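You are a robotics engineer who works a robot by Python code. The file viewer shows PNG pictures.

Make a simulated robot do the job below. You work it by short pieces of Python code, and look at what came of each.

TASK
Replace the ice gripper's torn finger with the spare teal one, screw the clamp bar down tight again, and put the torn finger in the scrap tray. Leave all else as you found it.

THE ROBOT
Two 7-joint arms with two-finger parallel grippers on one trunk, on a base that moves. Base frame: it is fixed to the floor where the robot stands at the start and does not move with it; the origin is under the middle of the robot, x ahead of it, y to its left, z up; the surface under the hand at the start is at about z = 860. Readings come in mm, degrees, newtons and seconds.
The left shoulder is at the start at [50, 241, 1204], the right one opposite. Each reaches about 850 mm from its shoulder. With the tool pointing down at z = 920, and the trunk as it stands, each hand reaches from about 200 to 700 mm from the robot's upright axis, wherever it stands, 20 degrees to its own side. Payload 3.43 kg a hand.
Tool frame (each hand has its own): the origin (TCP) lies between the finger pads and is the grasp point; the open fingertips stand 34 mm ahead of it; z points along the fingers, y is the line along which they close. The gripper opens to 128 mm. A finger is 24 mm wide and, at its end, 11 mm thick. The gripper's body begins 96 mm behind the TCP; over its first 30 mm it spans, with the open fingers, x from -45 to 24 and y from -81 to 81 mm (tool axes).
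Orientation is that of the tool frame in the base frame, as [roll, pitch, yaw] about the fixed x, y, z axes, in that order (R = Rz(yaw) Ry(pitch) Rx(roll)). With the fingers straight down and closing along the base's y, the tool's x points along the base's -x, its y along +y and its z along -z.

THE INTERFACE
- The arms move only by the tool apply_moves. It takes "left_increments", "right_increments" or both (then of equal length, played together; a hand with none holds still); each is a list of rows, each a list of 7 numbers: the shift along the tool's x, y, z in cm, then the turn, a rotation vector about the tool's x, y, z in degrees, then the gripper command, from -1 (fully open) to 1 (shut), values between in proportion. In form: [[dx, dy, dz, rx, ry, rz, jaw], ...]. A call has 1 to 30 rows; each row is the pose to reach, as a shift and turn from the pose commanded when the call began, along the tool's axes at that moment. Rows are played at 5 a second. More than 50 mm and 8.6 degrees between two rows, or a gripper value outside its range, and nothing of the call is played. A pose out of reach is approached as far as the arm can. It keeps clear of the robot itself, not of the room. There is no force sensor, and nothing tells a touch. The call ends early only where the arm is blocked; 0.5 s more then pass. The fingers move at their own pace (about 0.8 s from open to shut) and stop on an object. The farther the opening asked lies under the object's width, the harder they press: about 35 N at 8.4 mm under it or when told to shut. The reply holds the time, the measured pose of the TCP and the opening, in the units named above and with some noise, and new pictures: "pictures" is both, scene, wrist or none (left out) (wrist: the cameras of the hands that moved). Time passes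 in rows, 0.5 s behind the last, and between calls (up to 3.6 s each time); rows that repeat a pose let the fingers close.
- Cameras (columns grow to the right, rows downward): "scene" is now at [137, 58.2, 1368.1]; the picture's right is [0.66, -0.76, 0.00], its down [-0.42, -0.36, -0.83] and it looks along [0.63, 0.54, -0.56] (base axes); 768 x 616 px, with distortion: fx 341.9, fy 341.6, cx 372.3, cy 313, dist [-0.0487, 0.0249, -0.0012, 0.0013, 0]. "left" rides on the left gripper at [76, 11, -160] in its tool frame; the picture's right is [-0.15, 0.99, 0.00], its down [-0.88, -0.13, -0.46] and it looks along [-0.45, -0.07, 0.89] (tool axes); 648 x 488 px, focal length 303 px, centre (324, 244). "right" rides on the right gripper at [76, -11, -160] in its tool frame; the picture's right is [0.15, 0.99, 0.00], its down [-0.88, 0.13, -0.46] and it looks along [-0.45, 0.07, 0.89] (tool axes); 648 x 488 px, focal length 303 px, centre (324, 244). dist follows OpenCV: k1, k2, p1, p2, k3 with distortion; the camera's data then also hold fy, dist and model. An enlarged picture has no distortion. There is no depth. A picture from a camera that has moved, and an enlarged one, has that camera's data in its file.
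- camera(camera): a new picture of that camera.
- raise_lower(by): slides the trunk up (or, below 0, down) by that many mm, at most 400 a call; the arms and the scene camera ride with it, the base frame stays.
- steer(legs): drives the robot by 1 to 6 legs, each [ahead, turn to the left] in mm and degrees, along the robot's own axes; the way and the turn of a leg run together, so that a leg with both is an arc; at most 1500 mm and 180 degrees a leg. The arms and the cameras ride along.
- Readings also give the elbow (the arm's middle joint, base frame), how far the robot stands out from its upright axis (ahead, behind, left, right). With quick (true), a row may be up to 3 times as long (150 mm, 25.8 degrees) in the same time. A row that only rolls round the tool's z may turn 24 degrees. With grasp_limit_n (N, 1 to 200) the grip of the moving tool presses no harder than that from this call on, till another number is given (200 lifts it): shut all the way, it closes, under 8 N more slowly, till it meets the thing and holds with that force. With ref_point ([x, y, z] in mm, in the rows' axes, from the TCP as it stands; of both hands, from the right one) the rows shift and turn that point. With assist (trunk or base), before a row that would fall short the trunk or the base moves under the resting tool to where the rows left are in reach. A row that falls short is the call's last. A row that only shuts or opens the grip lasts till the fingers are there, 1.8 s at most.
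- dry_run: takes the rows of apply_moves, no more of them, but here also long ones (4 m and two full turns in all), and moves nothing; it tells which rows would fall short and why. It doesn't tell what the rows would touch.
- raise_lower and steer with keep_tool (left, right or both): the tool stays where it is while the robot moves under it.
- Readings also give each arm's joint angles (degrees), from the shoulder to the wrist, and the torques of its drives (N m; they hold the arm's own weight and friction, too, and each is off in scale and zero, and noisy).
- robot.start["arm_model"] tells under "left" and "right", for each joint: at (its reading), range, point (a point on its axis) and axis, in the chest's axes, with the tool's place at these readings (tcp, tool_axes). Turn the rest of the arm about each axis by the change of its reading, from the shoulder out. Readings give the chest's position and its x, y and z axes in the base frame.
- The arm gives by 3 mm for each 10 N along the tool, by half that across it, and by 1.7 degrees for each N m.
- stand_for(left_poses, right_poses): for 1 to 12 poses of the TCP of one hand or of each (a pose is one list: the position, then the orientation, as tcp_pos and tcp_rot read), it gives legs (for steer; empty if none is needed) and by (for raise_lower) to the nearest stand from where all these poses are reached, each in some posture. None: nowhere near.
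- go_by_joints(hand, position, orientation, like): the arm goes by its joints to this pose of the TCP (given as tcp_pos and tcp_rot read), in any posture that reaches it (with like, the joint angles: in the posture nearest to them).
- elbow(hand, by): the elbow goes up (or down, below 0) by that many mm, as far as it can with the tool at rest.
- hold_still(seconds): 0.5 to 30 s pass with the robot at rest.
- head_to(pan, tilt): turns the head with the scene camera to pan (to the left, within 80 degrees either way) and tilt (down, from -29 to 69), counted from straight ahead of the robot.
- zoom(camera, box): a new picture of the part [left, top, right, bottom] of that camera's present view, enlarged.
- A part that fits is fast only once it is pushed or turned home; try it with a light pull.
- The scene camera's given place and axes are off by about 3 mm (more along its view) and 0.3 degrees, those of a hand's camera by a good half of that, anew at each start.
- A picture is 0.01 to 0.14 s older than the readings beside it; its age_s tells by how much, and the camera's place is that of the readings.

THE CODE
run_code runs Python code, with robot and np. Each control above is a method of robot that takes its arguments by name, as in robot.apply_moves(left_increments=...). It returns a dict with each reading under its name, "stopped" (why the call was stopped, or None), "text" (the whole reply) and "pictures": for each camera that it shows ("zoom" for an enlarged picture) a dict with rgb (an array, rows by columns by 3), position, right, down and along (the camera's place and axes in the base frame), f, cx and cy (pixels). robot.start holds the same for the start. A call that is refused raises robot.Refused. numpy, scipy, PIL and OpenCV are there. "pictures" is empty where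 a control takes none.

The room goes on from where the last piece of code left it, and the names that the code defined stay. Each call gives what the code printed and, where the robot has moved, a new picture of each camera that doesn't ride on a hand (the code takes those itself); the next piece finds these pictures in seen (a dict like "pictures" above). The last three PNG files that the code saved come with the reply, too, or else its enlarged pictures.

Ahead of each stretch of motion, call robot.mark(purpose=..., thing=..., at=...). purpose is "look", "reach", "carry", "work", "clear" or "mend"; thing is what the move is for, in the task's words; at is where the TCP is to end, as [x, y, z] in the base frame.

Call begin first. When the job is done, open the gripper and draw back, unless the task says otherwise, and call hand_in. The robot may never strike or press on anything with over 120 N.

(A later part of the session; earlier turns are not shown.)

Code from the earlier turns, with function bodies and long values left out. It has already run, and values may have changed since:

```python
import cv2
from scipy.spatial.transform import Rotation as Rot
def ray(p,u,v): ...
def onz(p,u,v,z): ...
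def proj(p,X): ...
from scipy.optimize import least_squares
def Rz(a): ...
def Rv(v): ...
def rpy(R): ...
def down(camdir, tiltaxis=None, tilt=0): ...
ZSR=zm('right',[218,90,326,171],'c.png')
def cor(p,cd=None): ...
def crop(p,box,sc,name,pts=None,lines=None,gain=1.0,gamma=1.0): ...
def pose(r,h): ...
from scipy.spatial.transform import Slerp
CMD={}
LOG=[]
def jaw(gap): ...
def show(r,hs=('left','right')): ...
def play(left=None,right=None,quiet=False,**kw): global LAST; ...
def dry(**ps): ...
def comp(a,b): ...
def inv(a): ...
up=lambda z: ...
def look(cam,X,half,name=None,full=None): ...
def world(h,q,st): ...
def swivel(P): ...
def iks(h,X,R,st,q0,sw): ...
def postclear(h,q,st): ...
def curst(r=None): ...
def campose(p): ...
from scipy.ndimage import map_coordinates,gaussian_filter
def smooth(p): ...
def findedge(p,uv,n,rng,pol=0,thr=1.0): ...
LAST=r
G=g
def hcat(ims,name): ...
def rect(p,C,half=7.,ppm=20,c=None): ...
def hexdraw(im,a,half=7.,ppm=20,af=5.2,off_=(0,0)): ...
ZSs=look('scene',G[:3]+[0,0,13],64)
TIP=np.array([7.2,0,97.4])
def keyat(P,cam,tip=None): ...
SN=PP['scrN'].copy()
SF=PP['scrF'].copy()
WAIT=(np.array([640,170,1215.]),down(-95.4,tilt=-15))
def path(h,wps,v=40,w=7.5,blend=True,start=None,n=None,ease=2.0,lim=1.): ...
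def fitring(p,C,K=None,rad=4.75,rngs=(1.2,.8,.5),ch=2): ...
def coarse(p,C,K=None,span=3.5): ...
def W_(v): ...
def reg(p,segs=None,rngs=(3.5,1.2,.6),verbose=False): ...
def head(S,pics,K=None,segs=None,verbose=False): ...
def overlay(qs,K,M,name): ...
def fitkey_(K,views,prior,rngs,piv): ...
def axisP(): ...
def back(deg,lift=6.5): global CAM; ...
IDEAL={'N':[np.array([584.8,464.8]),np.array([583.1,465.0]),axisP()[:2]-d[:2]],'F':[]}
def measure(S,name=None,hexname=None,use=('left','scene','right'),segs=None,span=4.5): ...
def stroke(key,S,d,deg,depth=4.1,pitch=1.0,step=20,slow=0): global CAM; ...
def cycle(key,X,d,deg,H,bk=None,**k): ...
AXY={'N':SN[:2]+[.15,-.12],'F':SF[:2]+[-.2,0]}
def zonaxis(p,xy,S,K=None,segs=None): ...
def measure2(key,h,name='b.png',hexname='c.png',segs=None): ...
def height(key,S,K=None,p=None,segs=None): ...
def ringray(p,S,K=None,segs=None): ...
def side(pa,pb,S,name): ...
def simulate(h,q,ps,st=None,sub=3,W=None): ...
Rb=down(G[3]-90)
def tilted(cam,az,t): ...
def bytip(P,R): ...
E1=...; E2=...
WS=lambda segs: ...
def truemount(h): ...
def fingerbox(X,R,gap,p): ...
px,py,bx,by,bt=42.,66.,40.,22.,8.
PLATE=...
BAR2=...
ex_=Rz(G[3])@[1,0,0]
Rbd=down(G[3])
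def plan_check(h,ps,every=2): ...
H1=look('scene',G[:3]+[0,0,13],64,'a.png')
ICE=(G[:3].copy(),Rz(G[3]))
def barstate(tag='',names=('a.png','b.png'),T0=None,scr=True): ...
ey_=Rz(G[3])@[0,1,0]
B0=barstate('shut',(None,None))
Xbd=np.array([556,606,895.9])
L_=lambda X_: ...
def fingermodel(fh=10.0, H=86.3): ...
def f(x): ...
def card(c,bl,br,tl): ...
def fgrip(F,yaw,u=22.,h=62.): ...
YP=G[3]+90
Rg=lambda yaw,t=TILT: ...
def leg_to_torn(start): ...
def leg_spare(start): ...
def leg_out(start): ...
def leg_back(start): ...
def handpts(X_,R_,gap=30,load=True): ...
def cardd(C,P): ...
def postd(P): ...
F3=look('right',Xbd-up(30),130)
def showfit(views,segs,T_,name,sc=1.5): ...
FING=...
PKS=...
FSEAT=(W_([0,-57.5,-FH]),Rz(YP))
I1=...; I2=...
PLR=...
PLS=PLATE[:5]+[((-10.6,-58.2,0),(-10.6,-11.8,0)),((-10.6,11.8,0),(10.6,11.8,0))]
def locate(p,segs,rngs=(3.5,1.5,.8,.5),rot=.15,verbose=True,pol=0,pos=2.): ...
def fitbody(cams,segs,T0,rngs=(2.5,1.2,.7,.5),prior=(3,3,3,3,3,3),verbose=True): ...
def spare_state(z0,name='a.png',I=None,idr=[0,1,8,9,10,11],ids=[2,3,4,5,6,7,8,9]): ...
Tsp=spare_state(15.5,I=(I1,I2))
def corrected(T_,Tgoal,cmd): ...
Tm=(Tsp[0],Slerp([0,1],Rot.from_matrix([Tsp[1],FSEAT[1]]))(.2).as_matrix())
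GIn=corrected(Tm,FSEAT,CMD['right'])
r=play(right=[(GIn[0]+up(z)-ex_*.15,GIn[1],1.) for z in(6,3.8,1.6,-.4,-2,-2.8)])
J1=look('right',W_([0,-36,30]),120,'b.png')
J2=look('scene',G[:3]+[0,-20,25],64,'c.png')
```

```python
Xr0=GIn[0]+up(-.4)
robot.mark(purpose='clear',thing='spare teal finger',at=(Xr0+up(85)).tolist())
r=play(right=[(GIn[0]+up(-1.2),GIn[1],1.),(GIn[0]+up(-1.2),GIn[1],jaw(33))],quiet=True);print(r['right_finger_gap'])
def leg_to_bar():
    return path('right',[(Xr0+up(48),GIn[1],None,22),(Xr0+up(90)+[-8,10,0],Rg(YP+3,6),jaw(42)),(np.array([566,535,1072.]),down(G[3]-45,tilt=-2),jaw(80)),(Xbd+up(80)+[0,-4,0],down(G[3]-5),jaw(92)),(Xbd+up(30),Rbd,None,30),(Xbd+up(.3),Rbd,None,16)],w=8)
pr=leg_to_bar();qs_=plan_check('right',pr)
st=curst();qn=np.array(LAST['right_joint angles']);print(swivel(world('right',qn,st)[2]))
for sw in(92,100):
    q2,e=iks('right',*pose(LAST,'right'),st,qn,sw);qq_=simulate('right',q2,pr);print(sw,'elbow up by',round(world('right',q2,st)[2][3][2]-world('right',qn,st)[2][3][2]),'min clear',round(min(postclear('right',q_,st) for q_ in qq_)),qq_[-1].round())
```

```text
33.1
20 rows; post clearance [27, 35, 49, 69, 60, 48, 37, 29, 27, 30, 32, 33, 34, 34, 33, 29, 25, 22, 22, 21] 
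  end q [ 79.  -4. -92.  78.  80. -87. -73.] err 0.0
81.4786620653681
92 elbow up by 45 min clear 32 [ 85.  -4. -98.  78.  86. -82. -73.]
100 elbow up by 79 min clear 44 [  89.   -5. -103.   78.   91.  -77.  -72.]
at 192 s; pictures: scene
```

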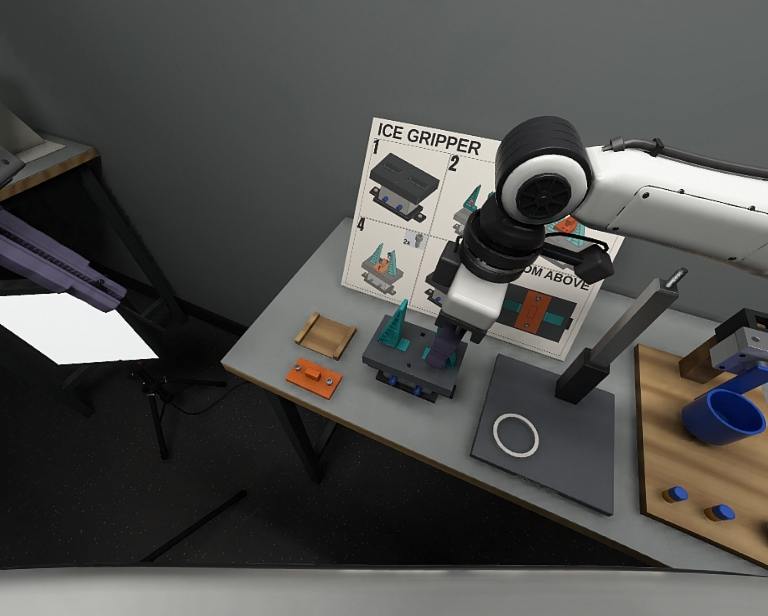

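```python
robot.mark(purpose='reach',thing='clamp bar',at=Xbd.tolist())
r=robot.elbow(hand='right',by=55);LAST=r;LOG.append(r);show(r,['right']);print(r['right_elbow'])
pr=leg_to_bar();qs_=plan_check('right',pr)
r=play(right=pr);print(r['right_elbow'])
F5=look('right',Xbd-up(30),130,'a.png');ZP1=look('scene',G[:3]+[0,0,20],64,'b.png')
BART=(np.r_[Xbd[:2],860.],Rz(G[3]+90))
def bar_in_cam(p,T0):
    c=cor(p);Tb,M=fitbody([(p,c,[0,1,2,3,4,5])],BAR2,T0,rngs=(3.5,1.5,.7,.5),prior=(3,3,3,.1,.1,2));k=comp(inv(comp(campose(c),inv(truemount('right')))),Tb);return k
for nm,p,T0 in(('at release',F3,BART),('now',F5,BART),('first grip',B0[0],ICE)):
    k=bar_in_cam(p,T0);print(nm,'bar in hand',k[0].round(2),rpy(k[1]).round(2))
```

```text
t 192.8 stopped None base [197.6, 382.7, 18.6] chest [198.2, 383.9, 1214.2]
right [608.1, 424.4, 988.6] [-179.6, 7.8, -95.5] gap 33.1 q [95.8, 37.4, -94.9, 115.9, 91.3, -79.2, 13.1] tau [12.86, -0.35, 6.25, -0.22, -0.13, 0.09, -0.07]
   off command [-1.21 -0.09  0.81] [-0.08 -0.09  0.33]
[620.8, 94.8, 1235.7]
20 rows; post clearance [58, 67, 83, 109, 111, 101, 91, 83, 78, 76, 74, 70, 66, 62, 57, 50, 43, 39, 37, 36] 
  end q [  85.   -5. -100.   78.   87.  -80.  -72.] err 0.0
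t 197.2 stopped None base [197.7, 382.7, 18.6] chest [196.4, 385.2, 1215.3]
right [556.2, 604.6, 896.1] [180.0, 0.2, -5.3] gap 92.5 q [84.9, -4.1, -99.5, 78.1, 87.1, -80.0, -72.9] tau [14.8, -1.51, 5.93, 0.5, 0.0, 0.06, 0.04]
   off command [ 0.2 -1.4 -0.1] [0.02 0.2  0.15]
[598.0, 312.4, 1184.7]
  body [-0.84  0.2  -1.09 -0.02 -0.05 -0.42] [130] inliers 127
at release bar in hand [-0.01  0.5  36.74] [179.58  -0.23 -89.72]
  body [-0.54  0.39 -1.5  -0.02 -0.06 -0.38] [130] inliers 118
now bar in hand [ 0.12 -0.26 37.14] [179.67  -0.09 -89.42]
  body [ 0.28 -0.2   1.51 -0.03  0.02 -0.29] [124] inliers 121
first grip bar in hand [ 0.11  0.49 35.2 ] [179.89   0.   -89.72]
at 197 s; pictures: scene, a.png, b.png
```

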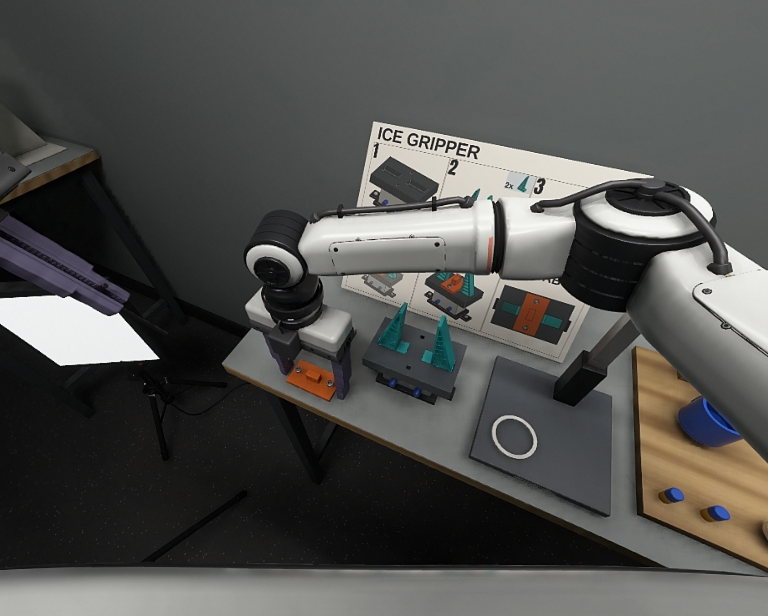

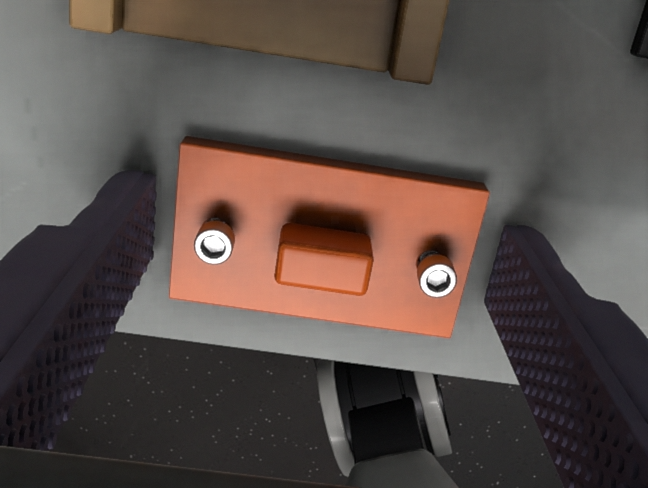

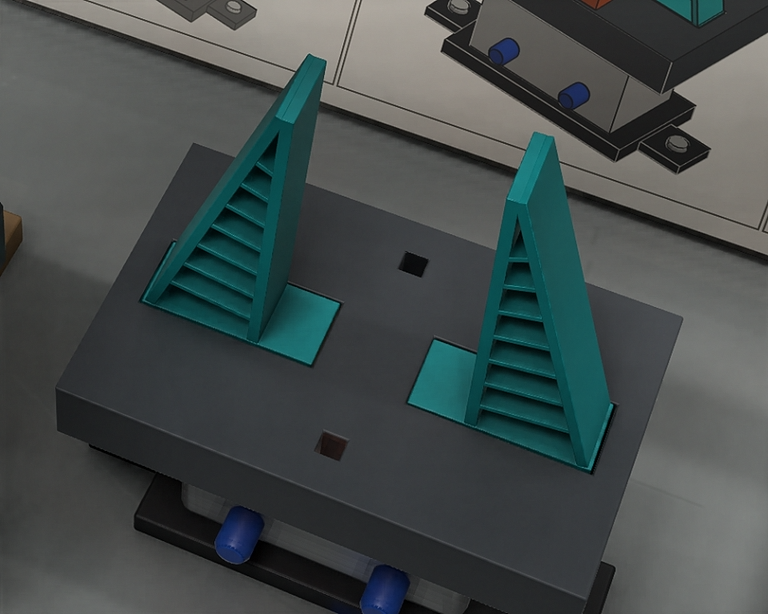

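```python
Xg2=Xbd+up(-.4)
r=play(right=[(Xg2,Rbd,jaw(85)),(Xg2,Rbd,1.),(Xg2,Rbd,1.)])
F6=look('right',Xbd-up(30),130);kb=bar_in_cam(F6,BART);print(kb[0],rpy(kb[1]))
Xseat=np.r_[G[:2],G[2]+36.2]-ey_*.0-ex_*.2
if 77<r['right_finger_gap']<81:
    pr=path('right',[(Xg2+up(10),Rbd,1.,7),(Xg2+up(45),Rbd,1.,18),(np.array([556,598,1003.]),down(G[3]-10),1.),(np.array([562,545,1070.]),down(G[3]-45),1.),(np.array([592,488,1082.]),down(G[3]-77),1.),(Xseat+up(100)+[-1,1,0],Rb,1.,25),(Xseat+up(90),Rb,1.,10)],w=7.5)
    plan_check('right',pr);print([(X_.round().tolist()) for X_,R_,j in pr])
    robot.mark(purpose='carry',thing='clamp bar with its screws back onto the ice gripper',at=Xseat.tolist())
    r=play(right=pr)
    Y1=look('right',G[:3]+[0,0,70],130,'a.png');Y2=look('scene',G[:3]+[0,0,45],70,'b.png')
```

```text
t 198.8 stopped None base [197.7, 382.7, 18.6] chest [196.4, 385.1, 1215.3]
right [555.5, 604.7, 895.9] [180.0, 0.1, -5.3] gap 79.6 q [84.8, -4.2, -99.6, 78.1, 87.0, -79.9, -72.8] tau [14.71, -0.78, 6.15, 0.43, 0.03, 0.06, 0.01]
   off command [-0.5 -1.3  0.4] [0.01 0.1  0.15]
  body [ 0.93 -1.18 -2.22 -0.02 -0.07 -0.08] [128] inliers 112
[ 0.47  0.48 36.01] [179.77  -0.06 -89.74]
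19 rows; post clearance [36, 37, 39, 43, 51, 63, 68, 72, 75, 78, 80, 81, 84, 87, 90, 93, 95, 92, 91] 
  end q [104.  24. -91. 101. 103. -92.  11.] err 0.0
[[556.0, 606.0, 896.0], [556.0, 606.0, 901.0], [556.0, 606.0, 912.0], [556.0, 606.0, 930.0], [556.0, 605.0, 961.0], [556.0, 598.0, 1002.0], [556.0, 591.0, 1023.0], [557.0, 580.0, 1040.0], [559.0, 568.0, 1054.0], [560.0, 555.0, 1065.0], [562.0, 543.0, 1071.0], [567.0, 531.0, 1075.0], [573.0, 518.0, 1078.0], [581.0, 504.0, 1081.0], [590.0, 491.0, 1082.0], [603.0, 474.0, 1079.0], [612.0, 463.0, 1073.0], [613.0, 462.0, 1066.0], [613.0, 462.0, 1063.0]]
t 203.1 stopped None base [197.7, 382.7, 18.6] chest [197.7, 384.8, 1214.9]
right [612.8, 461.4, 1064.3] [180.0, -0.3, -95.4] gap 79.6 q [103.6, 24.0, -90.6, 101.1, 103.1, -92.7, 11.6] tau [14.04, -0.75, 6.18, -1.82, -0.07, 0.13, 0.0]
   off command [-0.46 -0.53  1.5 ] [-0.3   0.03  0.05]
at 203 s; pictures: scene, a.png, b.png
```

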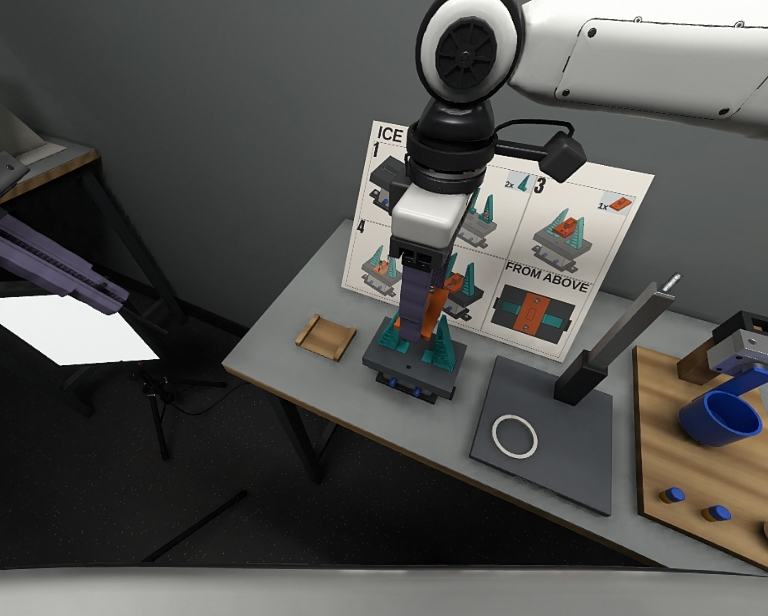

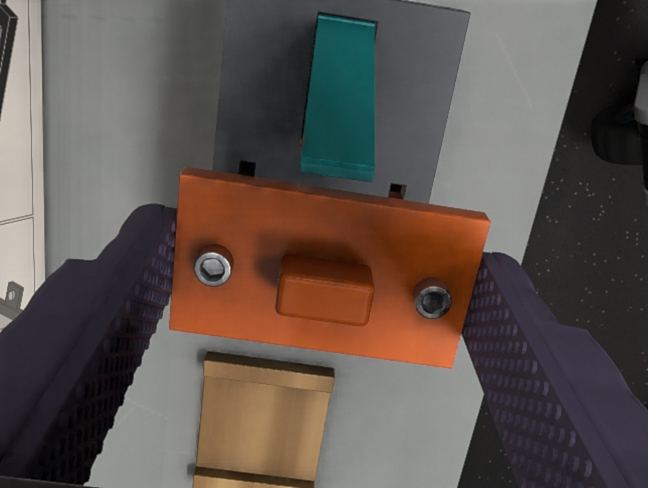

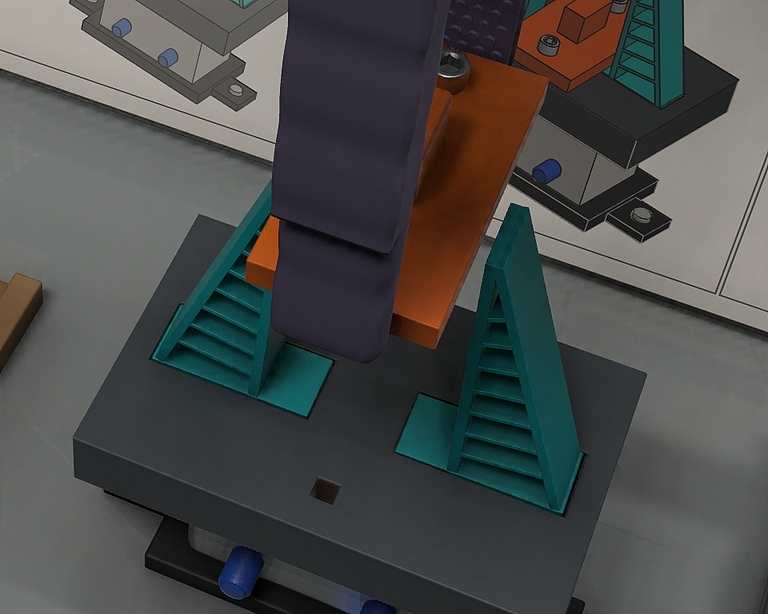

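```python
BARV=BAR2+[((-bx,-by,bt),(bx,-by,bt)),((-bx,-by,0),(-bx,-14,0)),((-bx,-by,bt),(-bx,-14,bt)),((-bx,14,bt),(-bx,by,bt)),((-bx,14,0),(-bx,by,0)),((bx,-by,bt),(bx,-8,bt))]
TIPR=[((-10,-27.6,86.3),(10,-27.6,86.3)),((-10,-23.5,86.3),(10,-23.5,86.3))]
PLR2=[((-px,-py,0),(px,-py,0)),((-px,-py,0),(-px,-26,0)),((px,-py,0),(px,-26,0)),((-10.6,-58.2,0),(10.6,-58.2,0))]
def bar_state(z0,I=None,name='a.png',ids=[6,7,8,9,10,11],idr=[0,1,2,3,4,5],segr=None):
    I1,I2=I or(look('right',G[:3]+[0,0,z0*.7+5],130),look('scene',G[:3]+[0,0,13+z0*.35],66))
    c1=locate(I1,WS(segr or PLR2),rot=.12,rngs=(2.5,1.2,.7,.5));c2=locate(I2,WS(PLATE),rot=.05)
    Tb,M=fitbody([(I1,c1,idr),(I2,c2,ids)],BARV,(ICE[0]+up(z0),ICE[1]),rngs=(2.5,1.2,.7,.45),prior=(2,2,2,.4,.4,1))
    print('bar (ice axes)',L_(Tb[0]),'turn',(np.degrees(Rot.from_matrix(Tb[1]@ICE[1].T).as_rotvec())@ICE[1]).round(2))
    scr=[]
    for s_ in(-29,29):
        S=Tb[0]+Tb[1]@[s_,0,14];Cs,rad,e,rm=fitring(I1,coarse(I1,S,span=4.5),None,rad=4.56,rngs=(.6,.45));u,v=proj(cor(I1),Cs)[0];scr.append(onz(c1,u,v,S[2]))
    print('   screws as if down in the bar: ice axes',L_(scr[0]),L_(scr[1]),'in bar',[(Tb[1].T@(s_-Tb[0]))[:2].round(2) for s_ in scr])
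    ims=[]
    for p,c,s_ in((I1,c1,1.25),(I2,c2,1.)):
        ims.append(crop(p,(0,0,p['rgb'].shape[1],p['rgb'].shape[0]),s_,None,lines=[proj(c,np.array(g_,float)@Tb[1].T+Tb[0]) for g_ in BARV]+[proj(c,list(g_)) for g_ in WS(TIPR+PLR2)],gamma=.65))
    hcat(ims,name);return Tb,scr,(I1,c1,I2,c2)
Tb,scr,II=bar_state(90.5,I=(Y1,Y2),segr=PLR2+TIPR)
```

```text
locate right [-0.73  1.27 -1.54  0.09  0.01 -0.04] 65 inliers 62
  locate scene [ 0.77 -0.07 -1.5  -0.03 -0.02  0.05] 141 inliers 138
  body [-0.63  0.68 -0.54 -1.09  0.19 -0.19] [129, 78] inliers 167
bar (ice axes) [-0.69  0.62 89.96] turn [-1.11  0.09 -0.19]
   screws as if down in the bar: ice axes [-29.67   0.87 104.  ] [ 28.16   0.36 103.91] in bar [array([-29.  ,  -0.12]), array([28.83, -0.43])]
at 203 s; pictures: a.png
```

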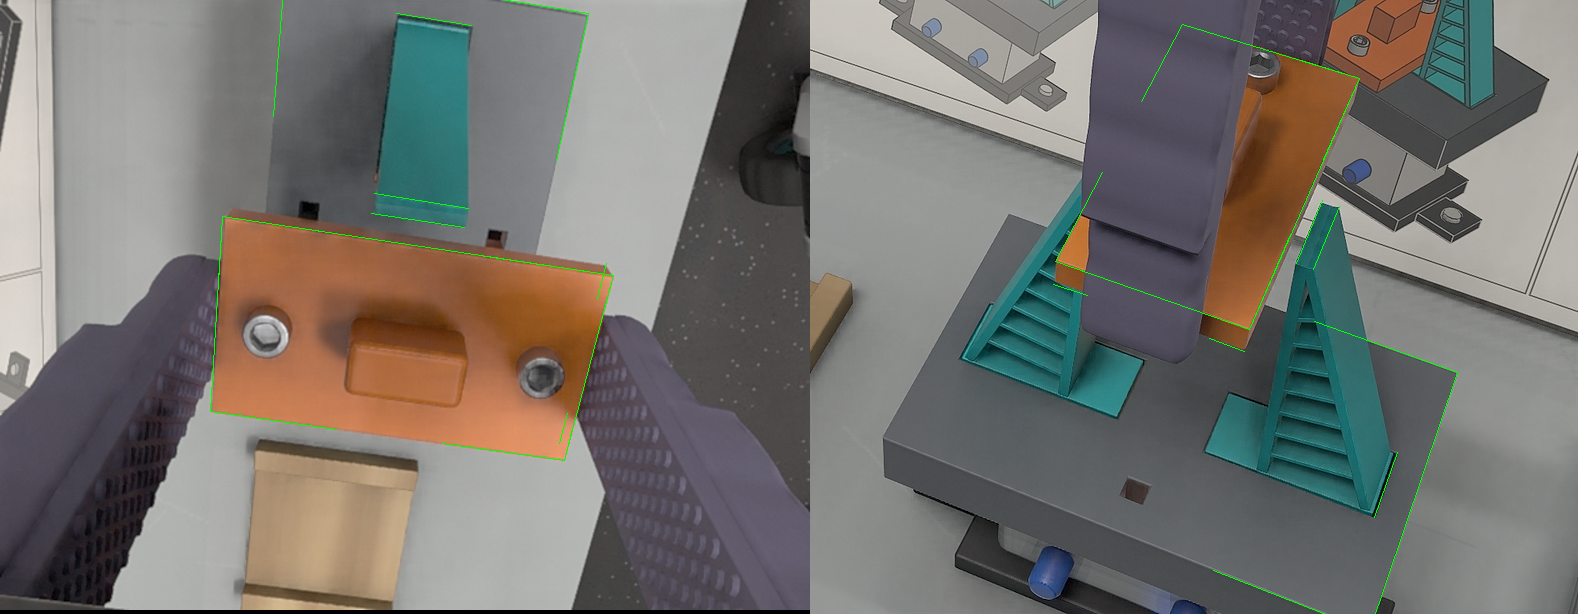

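```python
Xs1=CMD['right'][0]-up(90)+ex_*.6-ey_*.55
r=play(right=[(Xs1+up(z),Rb,1.) for z in(88,84,78,69,58,46,35,25,17,12,9.5)])
Tb,scr,II=bar_state(9.5,segr=PLR2+[((-px,24,0),(-px,py,0)),((px,24,0),(px,py,0))])
```

```text
t 205.9 stopped None base [197.7, 382.7, 18.6] chest [197.4, 384.7, 1211.7]
right [613.4, 460.9, 983.1] [-179.8, -0.2, -95.2] gap 79.6 q [97.5, 24.3, -97.3, 103.3, 95.6, -84.6, 12.6] tau [14.69, -0.45, 6.05, -0.61, -0.01, 0.0, -0.03]
   off command [-0.41 -0.43  0.8 ] [-0.22 -0.18  0.25]
  locate right [-0.34  0.59 -1.84  0.03  0.    0.08] 80 inliers 75
  locate scene [ 0.78  0.03 -1.54 -0.03 -0.02  0.05] 146 inliers 143
  body [ 0.36 -1.31  0.14 -0.71  0.23 -0.03] [128, 67] inliers 172
bar (ice axes) [ 0.48 -1.27  9.64] turn [-0.73  0.17 -0.03]
   screws as if down in the bar: ice axes [-28.67  -1.22  23.73] [29.53 -1.46 23.56] in bar [array([-29.19,  -0.15]), array([29.01, -0.36])]
at 206 s; pictures: scene, a.png
```

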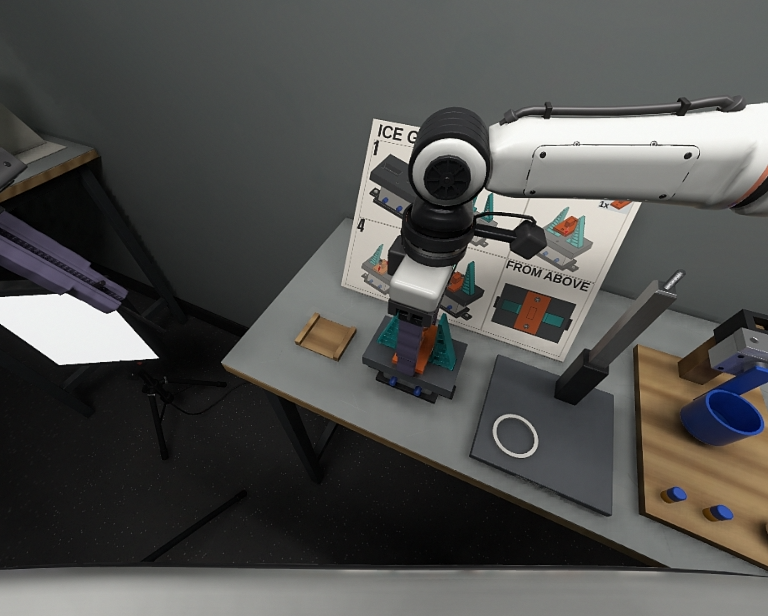

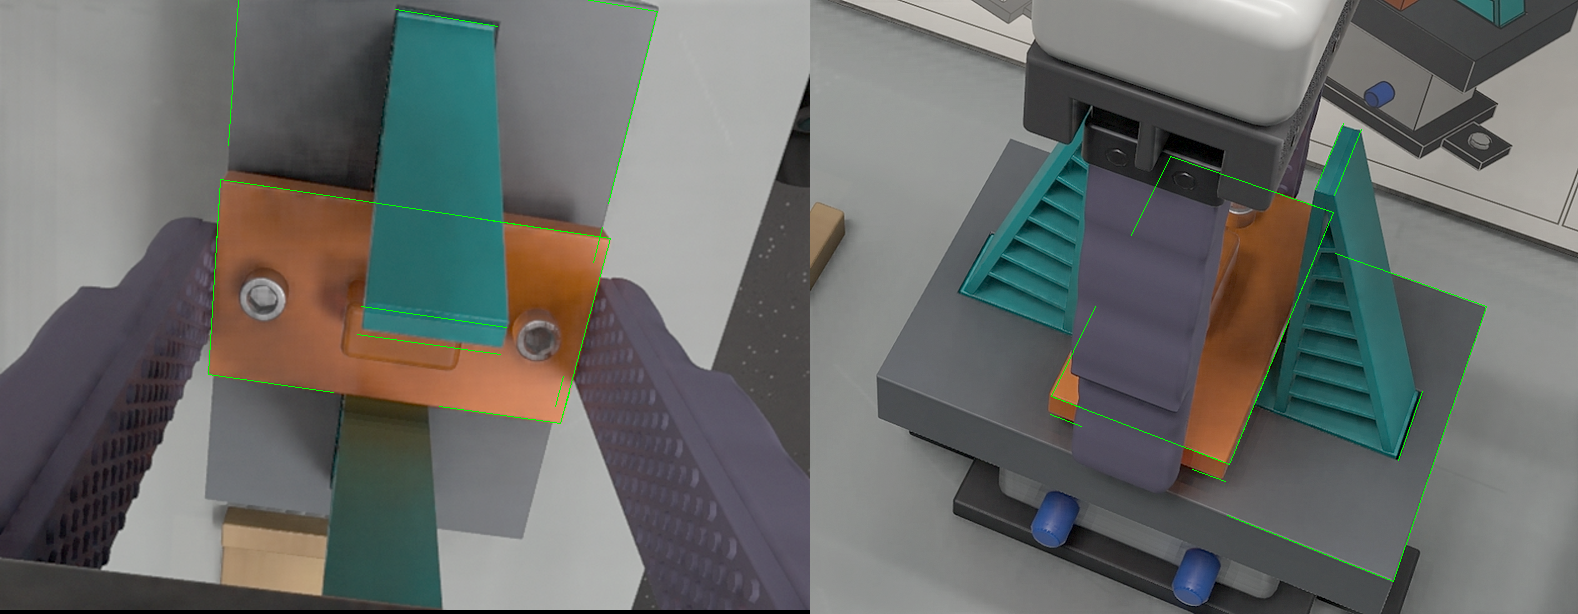

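```python
SG=PLR2+[((-px,24,0),(-px,py,0)),((px,24,0),(px,py,0))]
Tb0,scr0,_=bar_state(0,I=(E1,E2),name='b.png',segr=SG)
bias=L_(Tb0[0]);err=L_(Tb[0])-bias*[1,1,0];print('bias',bias,'err',err)
Xs2=CMD['right'][0]-ex_*err[0]-ey_*(err[1]-.2)-up(err[2])
robot.mark(purpose='work',thing='clamp bar (seat it over the holes)',at=Xs2.tolist())
r=play(right=[(Xs2+up(z),Rb,1.) for z in(8.5,7,5.6,4.6)])
Tb,scr,II=bar_state(4.8,segr=SG)
```

```text
locate right [-0.76  1.02 -1.02  0.04  0.01  0.11] 73 inliers 71
  locate scene [ 0.82  0.03 -1.54 -0.03 -0.02  0.05] 139 inliers 135
  body [-0.11 -0.52 -0.13 -0.32  0.21  0.11] [120, 68] inliers 160
bar (ice axes) [-0.06 -0.52 -0.13] turn [-0.34  0.18  0.11]
   screws as if down in the bar: ice axes [-30.31   1.01  13.96] [28.97  0.91 13.77] in bar [array([-30.29,   1.51]), array([28.99,  1.29])]
bias [-0.06 -0.52 -0.13] err [ 0.54 -0.75  9.64]
t 207.0 stopped None base [197.7, 382.7, 18.6] chest [197.4, 384.7, 1211.8]
right [613.1, 461.5, 977.7] [-179.9, -0.2, -95.2] gap 79.6 q [96.9, 24.0, -97.5, 103.2, 95.0, -84.2, 12.8] tau [14.13, -0.46, 6.41, -0.6, -0.07, 0.12, 0.0]
   off command [-0.26 -0.83  0.44] [-0.21 -0.08  0.25]
  locate right [-0.58  0.41 -0.89  0.07  0.    0.16] 75 inliers 75
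  locate scene [ 0.83  0.   -1.39 -0.03 -0.01  0.05] 145 inliers 139
  body [-0.58 -0.26 -0.3  -0.74  0.32 -0.04] [128, 68] inliers 162
bar (ice axes) [-0.55 -0.31  4.5 ] turn [-0.77  0.24 -0.04]
   screws as if down in the bar: ice axes [-28.92  -1.23  18.62] [29.35 -0.83 18.38] in bar [array([-28.42,  -1.12]), array([29.84, -0.69])]
at 207 s; pictures: scene, b.png, a.png
```

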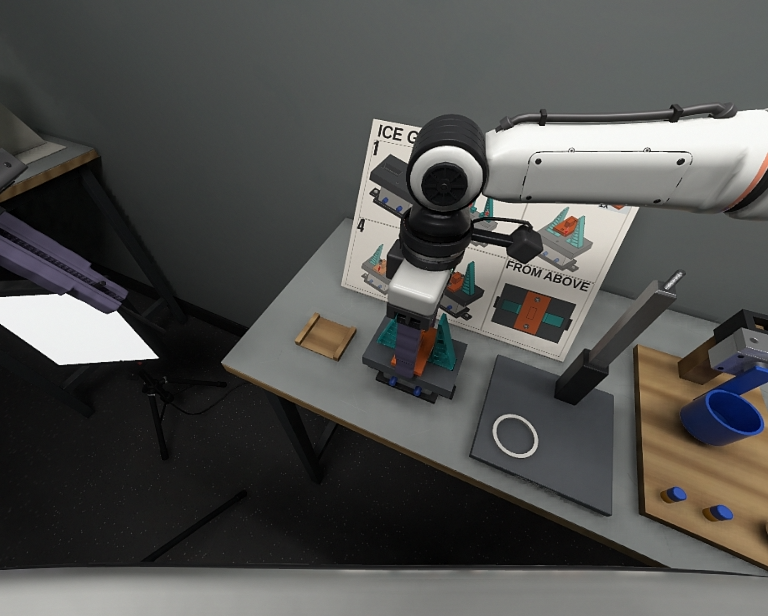

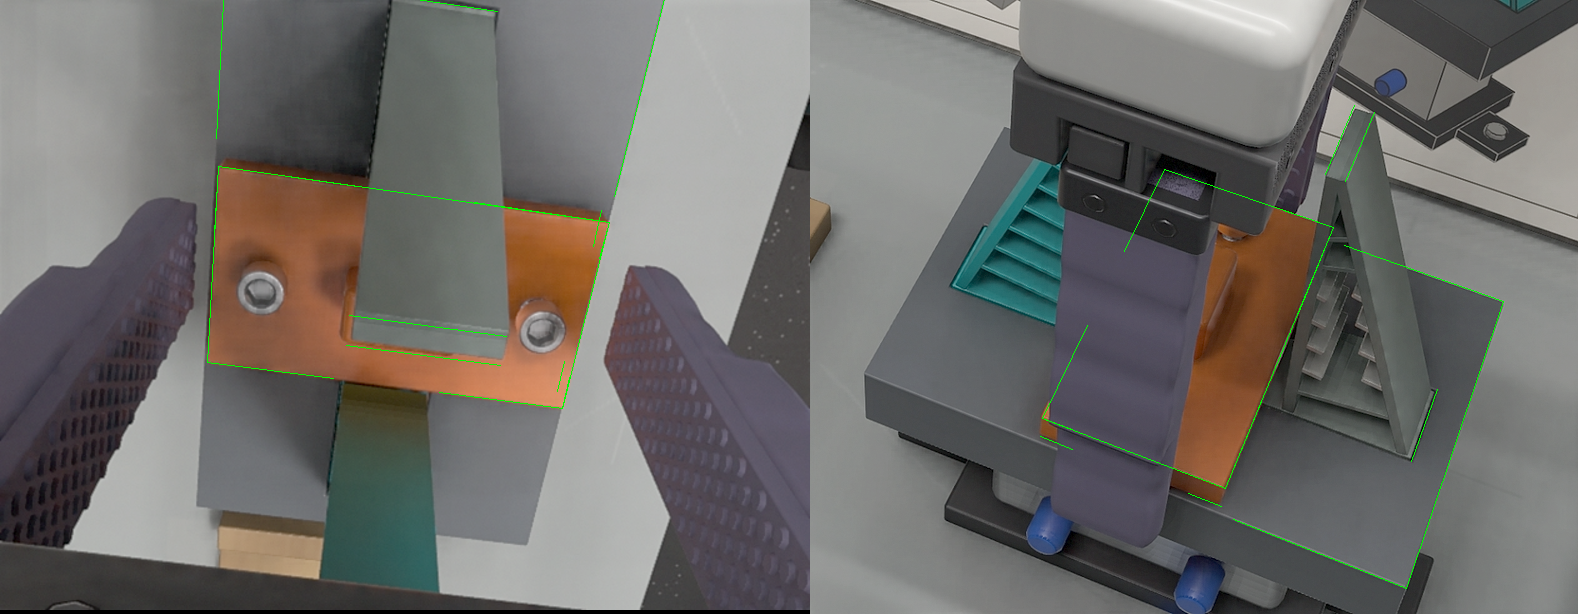

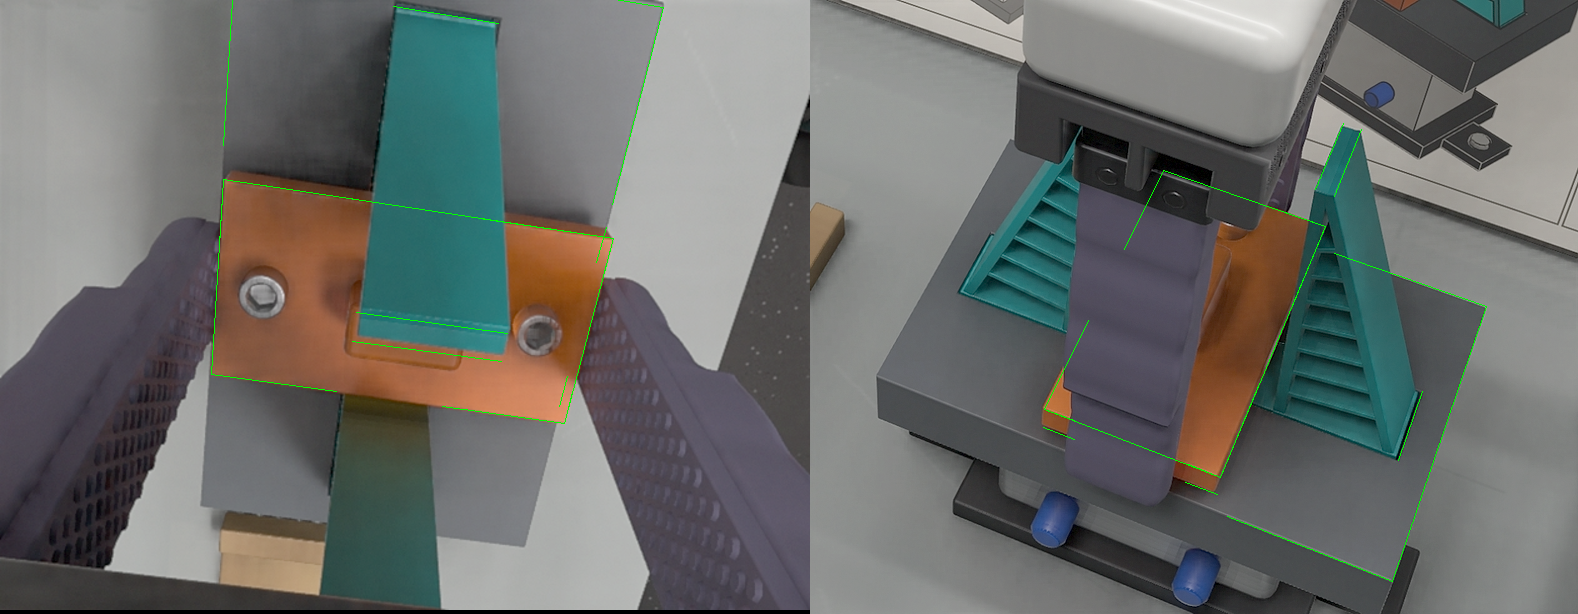

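```python
Xs3=Xs2+ex_*.4-ey_*.15
r=play(right=[(Xs3+up(z),Rb,1.) for z in(3.5,2,.6,-.7)])
Tb,scr,II=bar_state(0,segr=SG)
```

```text
t 208.0 stopped None base [197.7, 382.7, 18.6] chest [197.3, 384.6, 1211.8]
right [613.9, 461.9, 974.1] [-179.9, -0.2, -95.2] gap 79.6 q [96.4, 24.0, -97.8, 103.1, 94.5, -83.8, 12.7] tau [13.32, 0.12, 6.07, -0.2, -0.08, 0.18, -0.04]
   off command [ 0.16 -0.24  2.14] [-0.21 -0.08  0.25]
  locate right [ 0.15 -0.15 -1.92  0.   -0.   -0.02] 83 inliers 78
  locate scene [ 0.82 -0.01 -1.44 -0.03 -0.02  0.05] 139 inliers 138
  body [ 0.04  0.03 -0.01 -0.61  0.12 -0.04] [125, 69] inliers 162
bar (ice axes) [ 0.04  0.04 -0.01] turn [-0.62  0.07 -0.04]
   screws as if down in the bar: ice axes [-30.03   0.43  14.02] [29.32  0.56 13.96] in bar [array([-30.09,   0.22]), array([29.26,  0.39])]
at 208 s; pictures: scene, a.png
```

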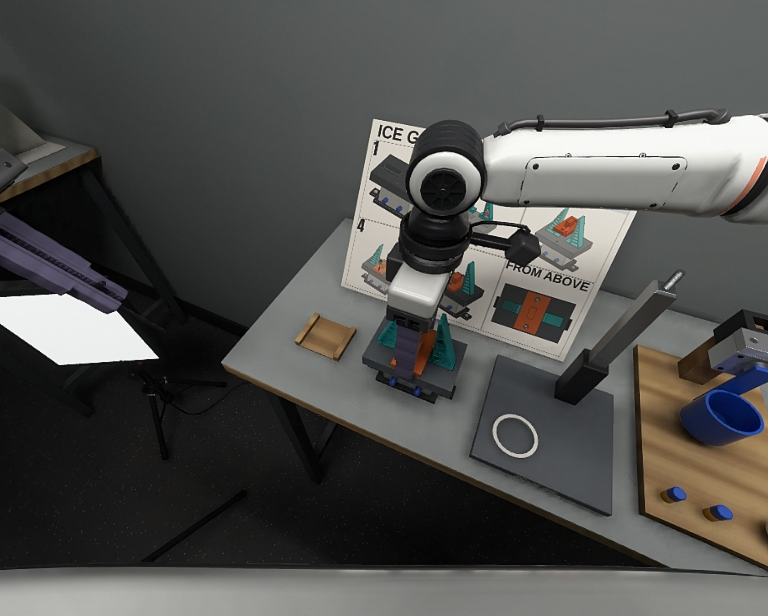

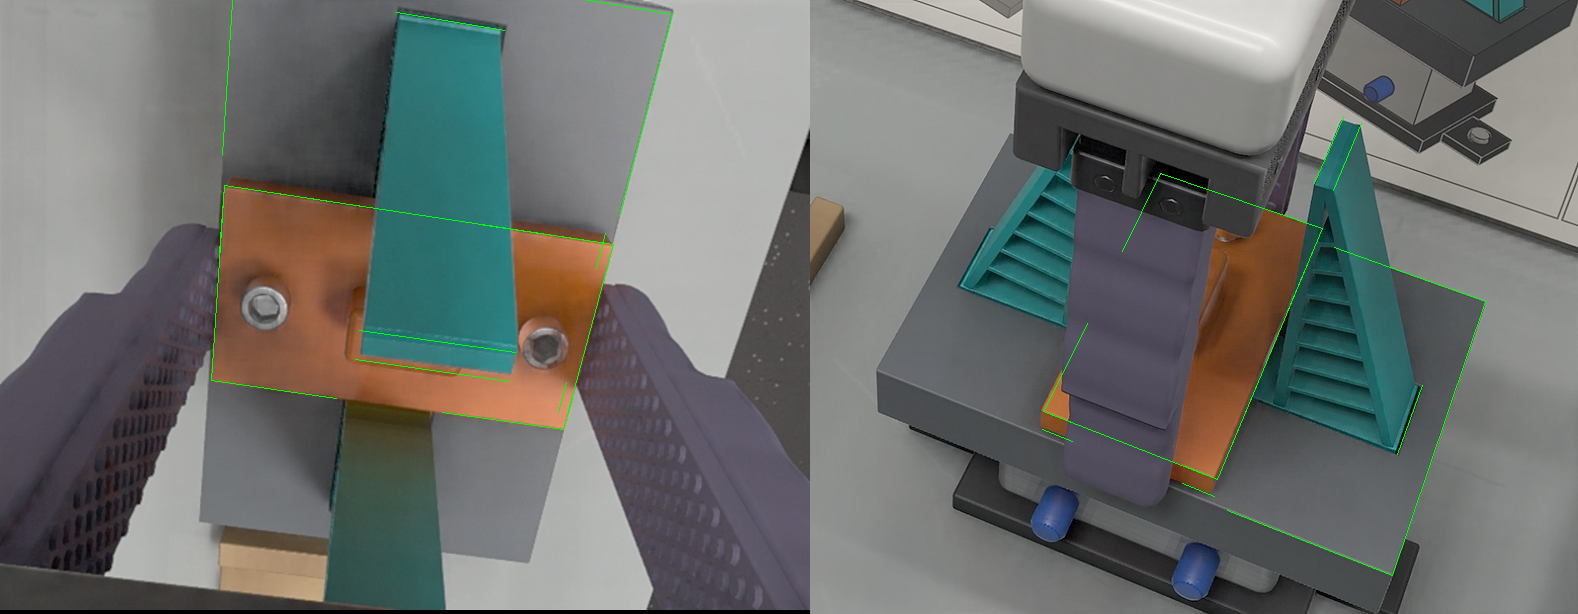

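```python
ims=[]
def hexangle(p,C,c=None):
    # angle of the socket's corners from the six-fold pattern of edge directions inside the mouth
    im=cv2.cvtColor(rect(p,C,half=4,ppm=30,c=c),cv2.COLOR_RGB2GRAY).astype(float);im=gaussian_filter(np.sqrt(im+8),3);gy,gx=np.gradient(im);Y,X_=np.mgrid[:240,:240];m=np.hypot(X_-119.5,Y-119.5)<2.75*30
    a=np.arctan2(-gx,-gy);z=((gx**2+gy**2)*np.exp(6j*a))[m].sum();return (np.degrees(np.angle(z))/6+30)%60,abs(z)/(gx**2+gy**2)[m].sum()
for k in('N','F'):
    S=np.r_[AXY[k],954.5];p=look('right',S,54);Cs,rad,e,rm=fitring(p,coarse(p,S,span=4.5),None,rad=4.56,rngs=(.6,.45));a,qv=hexangle(p,Cs);print(k,a,qv);ims.append(hexdraw(rect(p,Cs,ppm=30),a,ppm=30))
for k,S in(('N',SN),('F',SF)):
    Cs,rad,e,rm=fitring(ZSR,coarse(ZSR,S,span=4.5),None,rad=4.56,rngs=(.6,.45));print('as found',k,hexangle(ZSR,Cs))
hcat(ims,'a.png')
```

```text
N 31.33967847579395 0.796503411413024
F 7.408868017986265 0.39368101048137977
as found N (np.float64(59.78186938695288), np.float64(0.3598252131945793))
as found F (np.float64(0.326354508057932), np.float64(0.7561823848047888))
at 208 s; pictures: a.png
```

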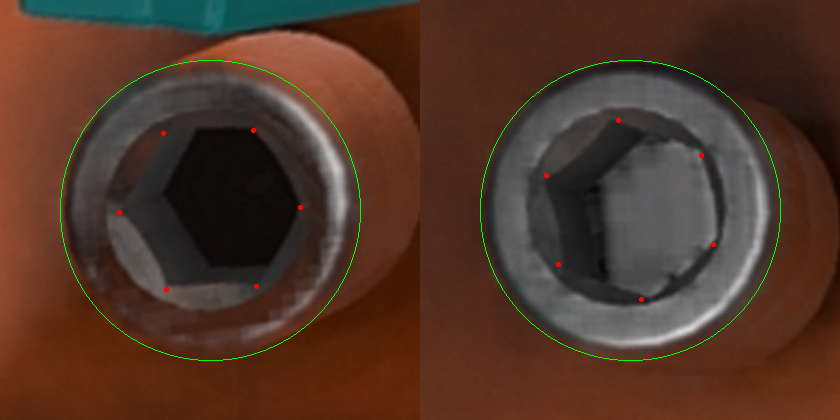

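```python
Xs4=Xs3-ey_*.35+up(-.2)
robot.mark(purpose='clear',thing='clamp bar',at=WAIT[0].tolist())
r=play(right=[(Xs4,Rb,1.),(Xs4,Rb,jaw(94))],quiet=True);print(r['right_finger_gap'])
pr=path('right',[(Xs4+up(55),Rb,None,22),(Xs4+up(125)+[3,-12,0],Rb,jaw(100),32),(np.array([625,330,1185.]),down(-95.4,tilt=-8)),(*WAIT,None)],v=45)
qs_=plan_check('right',pr);print('hand-post',round(min(postd(handpts(*p[:2],gap=100,load=False)) for p in pr)))
CAM=91.;dN=np.mean(IDEAL['N'],0);Pn=np.r_[dN,954.5+4.2]
pl=path('left',[(*bytip([555,560,1035],tilted(96,-68,8)),1.),(*bytip([580,476,1010],down(92)),1.,35),(*bytip(Pn+up(22),down(CAM)),1.,25),(*bytip(Pn,down(CAM)),1.,12)],v=42)
pl=[(*CMD['left'],1.)]*6+pl;n=max(len(pl),len(pr));pl+=[pl[-1]]*(n-len(pl));pr+=[pr[-1]]*(n-len(pr))
print([round(np.linalg.norm((a[0]-b[0])[:2])) for a,b in zip(pl,pr)]);print(simulate('left',LAST['left_joint angles'],pl)[-1],[(a[0]+a[1]@TIP).round().tolist() for a in pl[6:]])
d_=dry(left=pl,right=pr)
if 'every row' in d_['text']:
    robot.mark(purpose='carry',thing='hex key to the near screw of the clamp bar',at=pl[-1][0].tolist())
    r=play(left=pl,right=pr)
    X,d,qq,qs=measure2('N',4.0);look('scene',G[:3]+[0,0,13],64,'a.png')
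```

```text
93.6
15 rows; post clearance [53, 59, 68, 78, 92, 106, 123, 147, 135, 124, 119, 122, 132, 143, 147] 
  end q [ 117.   76.  -75.  108.  119. -113.  -23.] err 0.0
hand-post 59
[367, 367, 367, 368, 371, 378, 381, 379, 376, 374, 372, 373, 378, 375, 348, 317, 300, 292, 292, 292, 292]
[ 120.62    0.75 -108.95   90.15  -58.07   74.07  151.65] [[490.0, 752.0, 1010.0], [500.0, 726.0, 1018.0], [511.0, 692.0, 1025.0], [522.0, 660.0, 1031.0], [532.0, 630.0, 1033.0], [542.0, 600.0, 1035.0], [551.0, 572.0, 1035.0], [560.0, 543.0, 1034.0], [569.0, 511.0, 1028.0], [577.0, 485.0, 1017.0], [582.0, 472.0, 1004.0], [584.0, 464.0, 981.0], [584.0, 464.0, 967.0], [584.0, 464.0, 960.0], [584.0, 464.0, 959.0]]
every row is in reach
t 213.4 stopped None base [197.7, 382.7, 18.6] chest [197.5, 383.4, 1212.9]
left [584.9, 456.5, 1056.5] [-179.8, 0.0, 90.9] gap 4.2 q [119.6, 0.8, -108.3, 89.8, -58.9, 74.7, 151.8] tau [11.89, 3.01, 5.15, -2.31, -0.04, -0.09, -0.02]
   off command [ 0.47 -0.3   0.4 ] [-0.   0.2 -0.1]
right [641.4, 169.4, 1215.7] [179.9, 15.1, -95.5] gap 99.7 q [116.9, 76.3, -75.1, 107.3, 118.9, -112.8, -22.9] tau [7.51, -4.35, 4.87, -1.4, 0.07, 0.28, 0.07]
   off command [ 1.4 -0.6  0.7] [ 0.11  0.09 -0.07]
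   head up 3.33 aside 0.72 tip-head [0.14 0.51 4.46] by left [ 0.34 -0.53] tilt [0.1 0. ] outliers 0.04
at 213 s; pictures: scene, b.png, c.png, a.png
```

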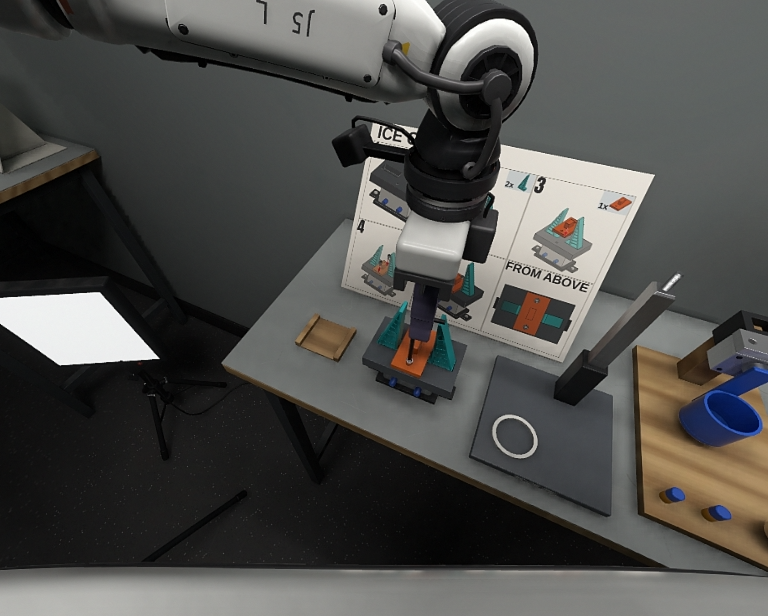

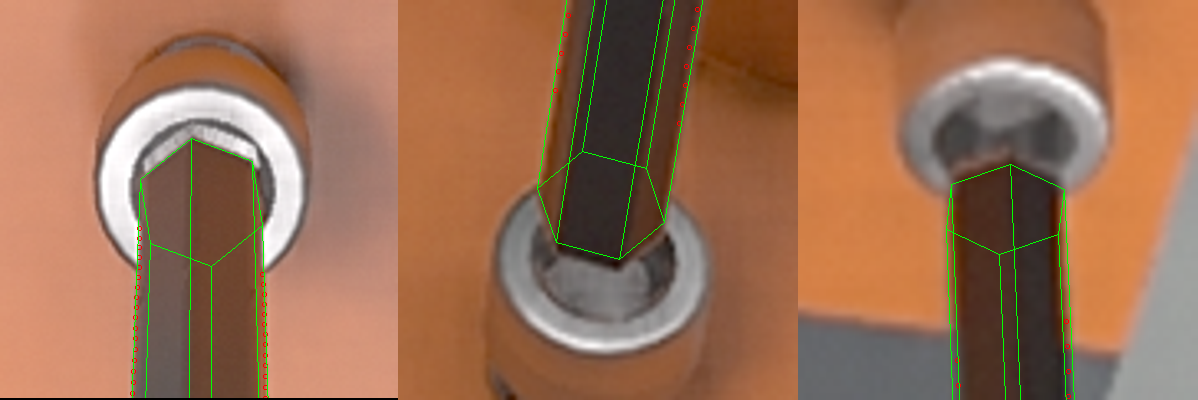

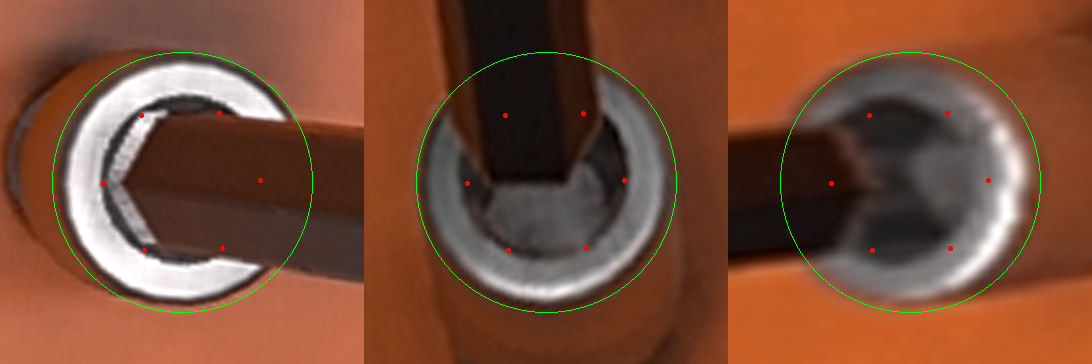

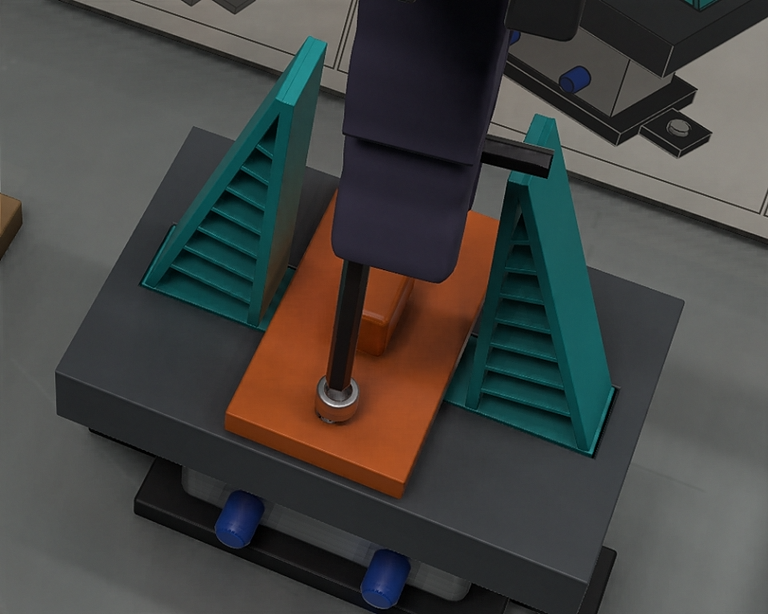

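```python
def rawheight(key,p,S,K=None):
    c=locate(p,WS(PLATE),rot=.05,verbose=False);Cs,rad,e,rm=fitring(p,coarse(p,S,span=2.5),K,rad=4.56,rngs=(.6,.45));o,dd=ray(c,*proj(cor(p),Cs)[0]);xy=AXY[key];t=((xy-o[:2])@dd[:2])/(dd[:2]@dd[:2]);Y=o+t*dd
    return Y[2],np.cross(np.r_[dd[:2]/np.linalg.norm(dd[:2]),0],np.r_[Y[:2]-xy,0])[2]
REF={k:rawheight(k,ZSs,np.r_[AXY[k],950.5]) for k in'NF'};print(REF,[np.subtract(rawheight(k,H1,np.r_[AXY[k],954.5]),REF[k]) for k in'NF'])
def height(key,S,K=None,p=None,segs=None):
    p=look('scene',G[:3]+[0,0,13],64);z,e=rawheight(key,p,S,K);return z-REF[key][0],e-REF[key][1]
X,d,qq,qs=measure2('N',4.0,None,None);HN2=[X[2]-950.5]
robot.mark(purpose='work',thing='near screw of the clamp bar (screw down)',at=keyat(X,CAM)[0].tolist())
def cyc(key,X,d,deg,H,depth=4.5):
    r,x,p=stroke(key,X,d,deg,depth=depth,step=19);back(-deg,lift=depth+3.7);X,d,qq,qs=measure2(key,X[2]-950.5-.8);H.append(X[2]-950.5);IDEAL[key].append(axisP()[:2]-d[:2]);return X,d,qq
X,d,qq=cyc('N',X,d,-306,HN2,depth=4.7);print(HN2)
```

```text
{'N': (np.float64(949.9695554383838), np.float64(0.1877220172736145)), 'F': (np.float64(950.547612869816), np.float64(-0.04332444285051541))} [array([ 4.07, -0.04]), array([3.83, 0.02])]
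   head up 3.88 aside 0.01 tip-head [0.14 0.51 3.91] by left [ 0.32 -0.68] tilt [0.1 0. ] outliers 0.03
 t 218.4 cmd -215.0 yaw 144.9 q7 -147.4 tau7 -0.04 tau56 [0.08, 0.45] gap 4.2 off [ 0.1 -0.1  1.9] None
   depth [-0.08 -0.43 -0.92]
   head up 3.02 aside 0.01 tip-head [-0.04  0.89  3.73] by left [ 0.1  -0.36] tilt [-0.  0.] outliers 0.03
[np.float64(3.883281059120236), np.float64(3.020171885031459)]
at 222 s; pictures: scene, b.png, c.png
```

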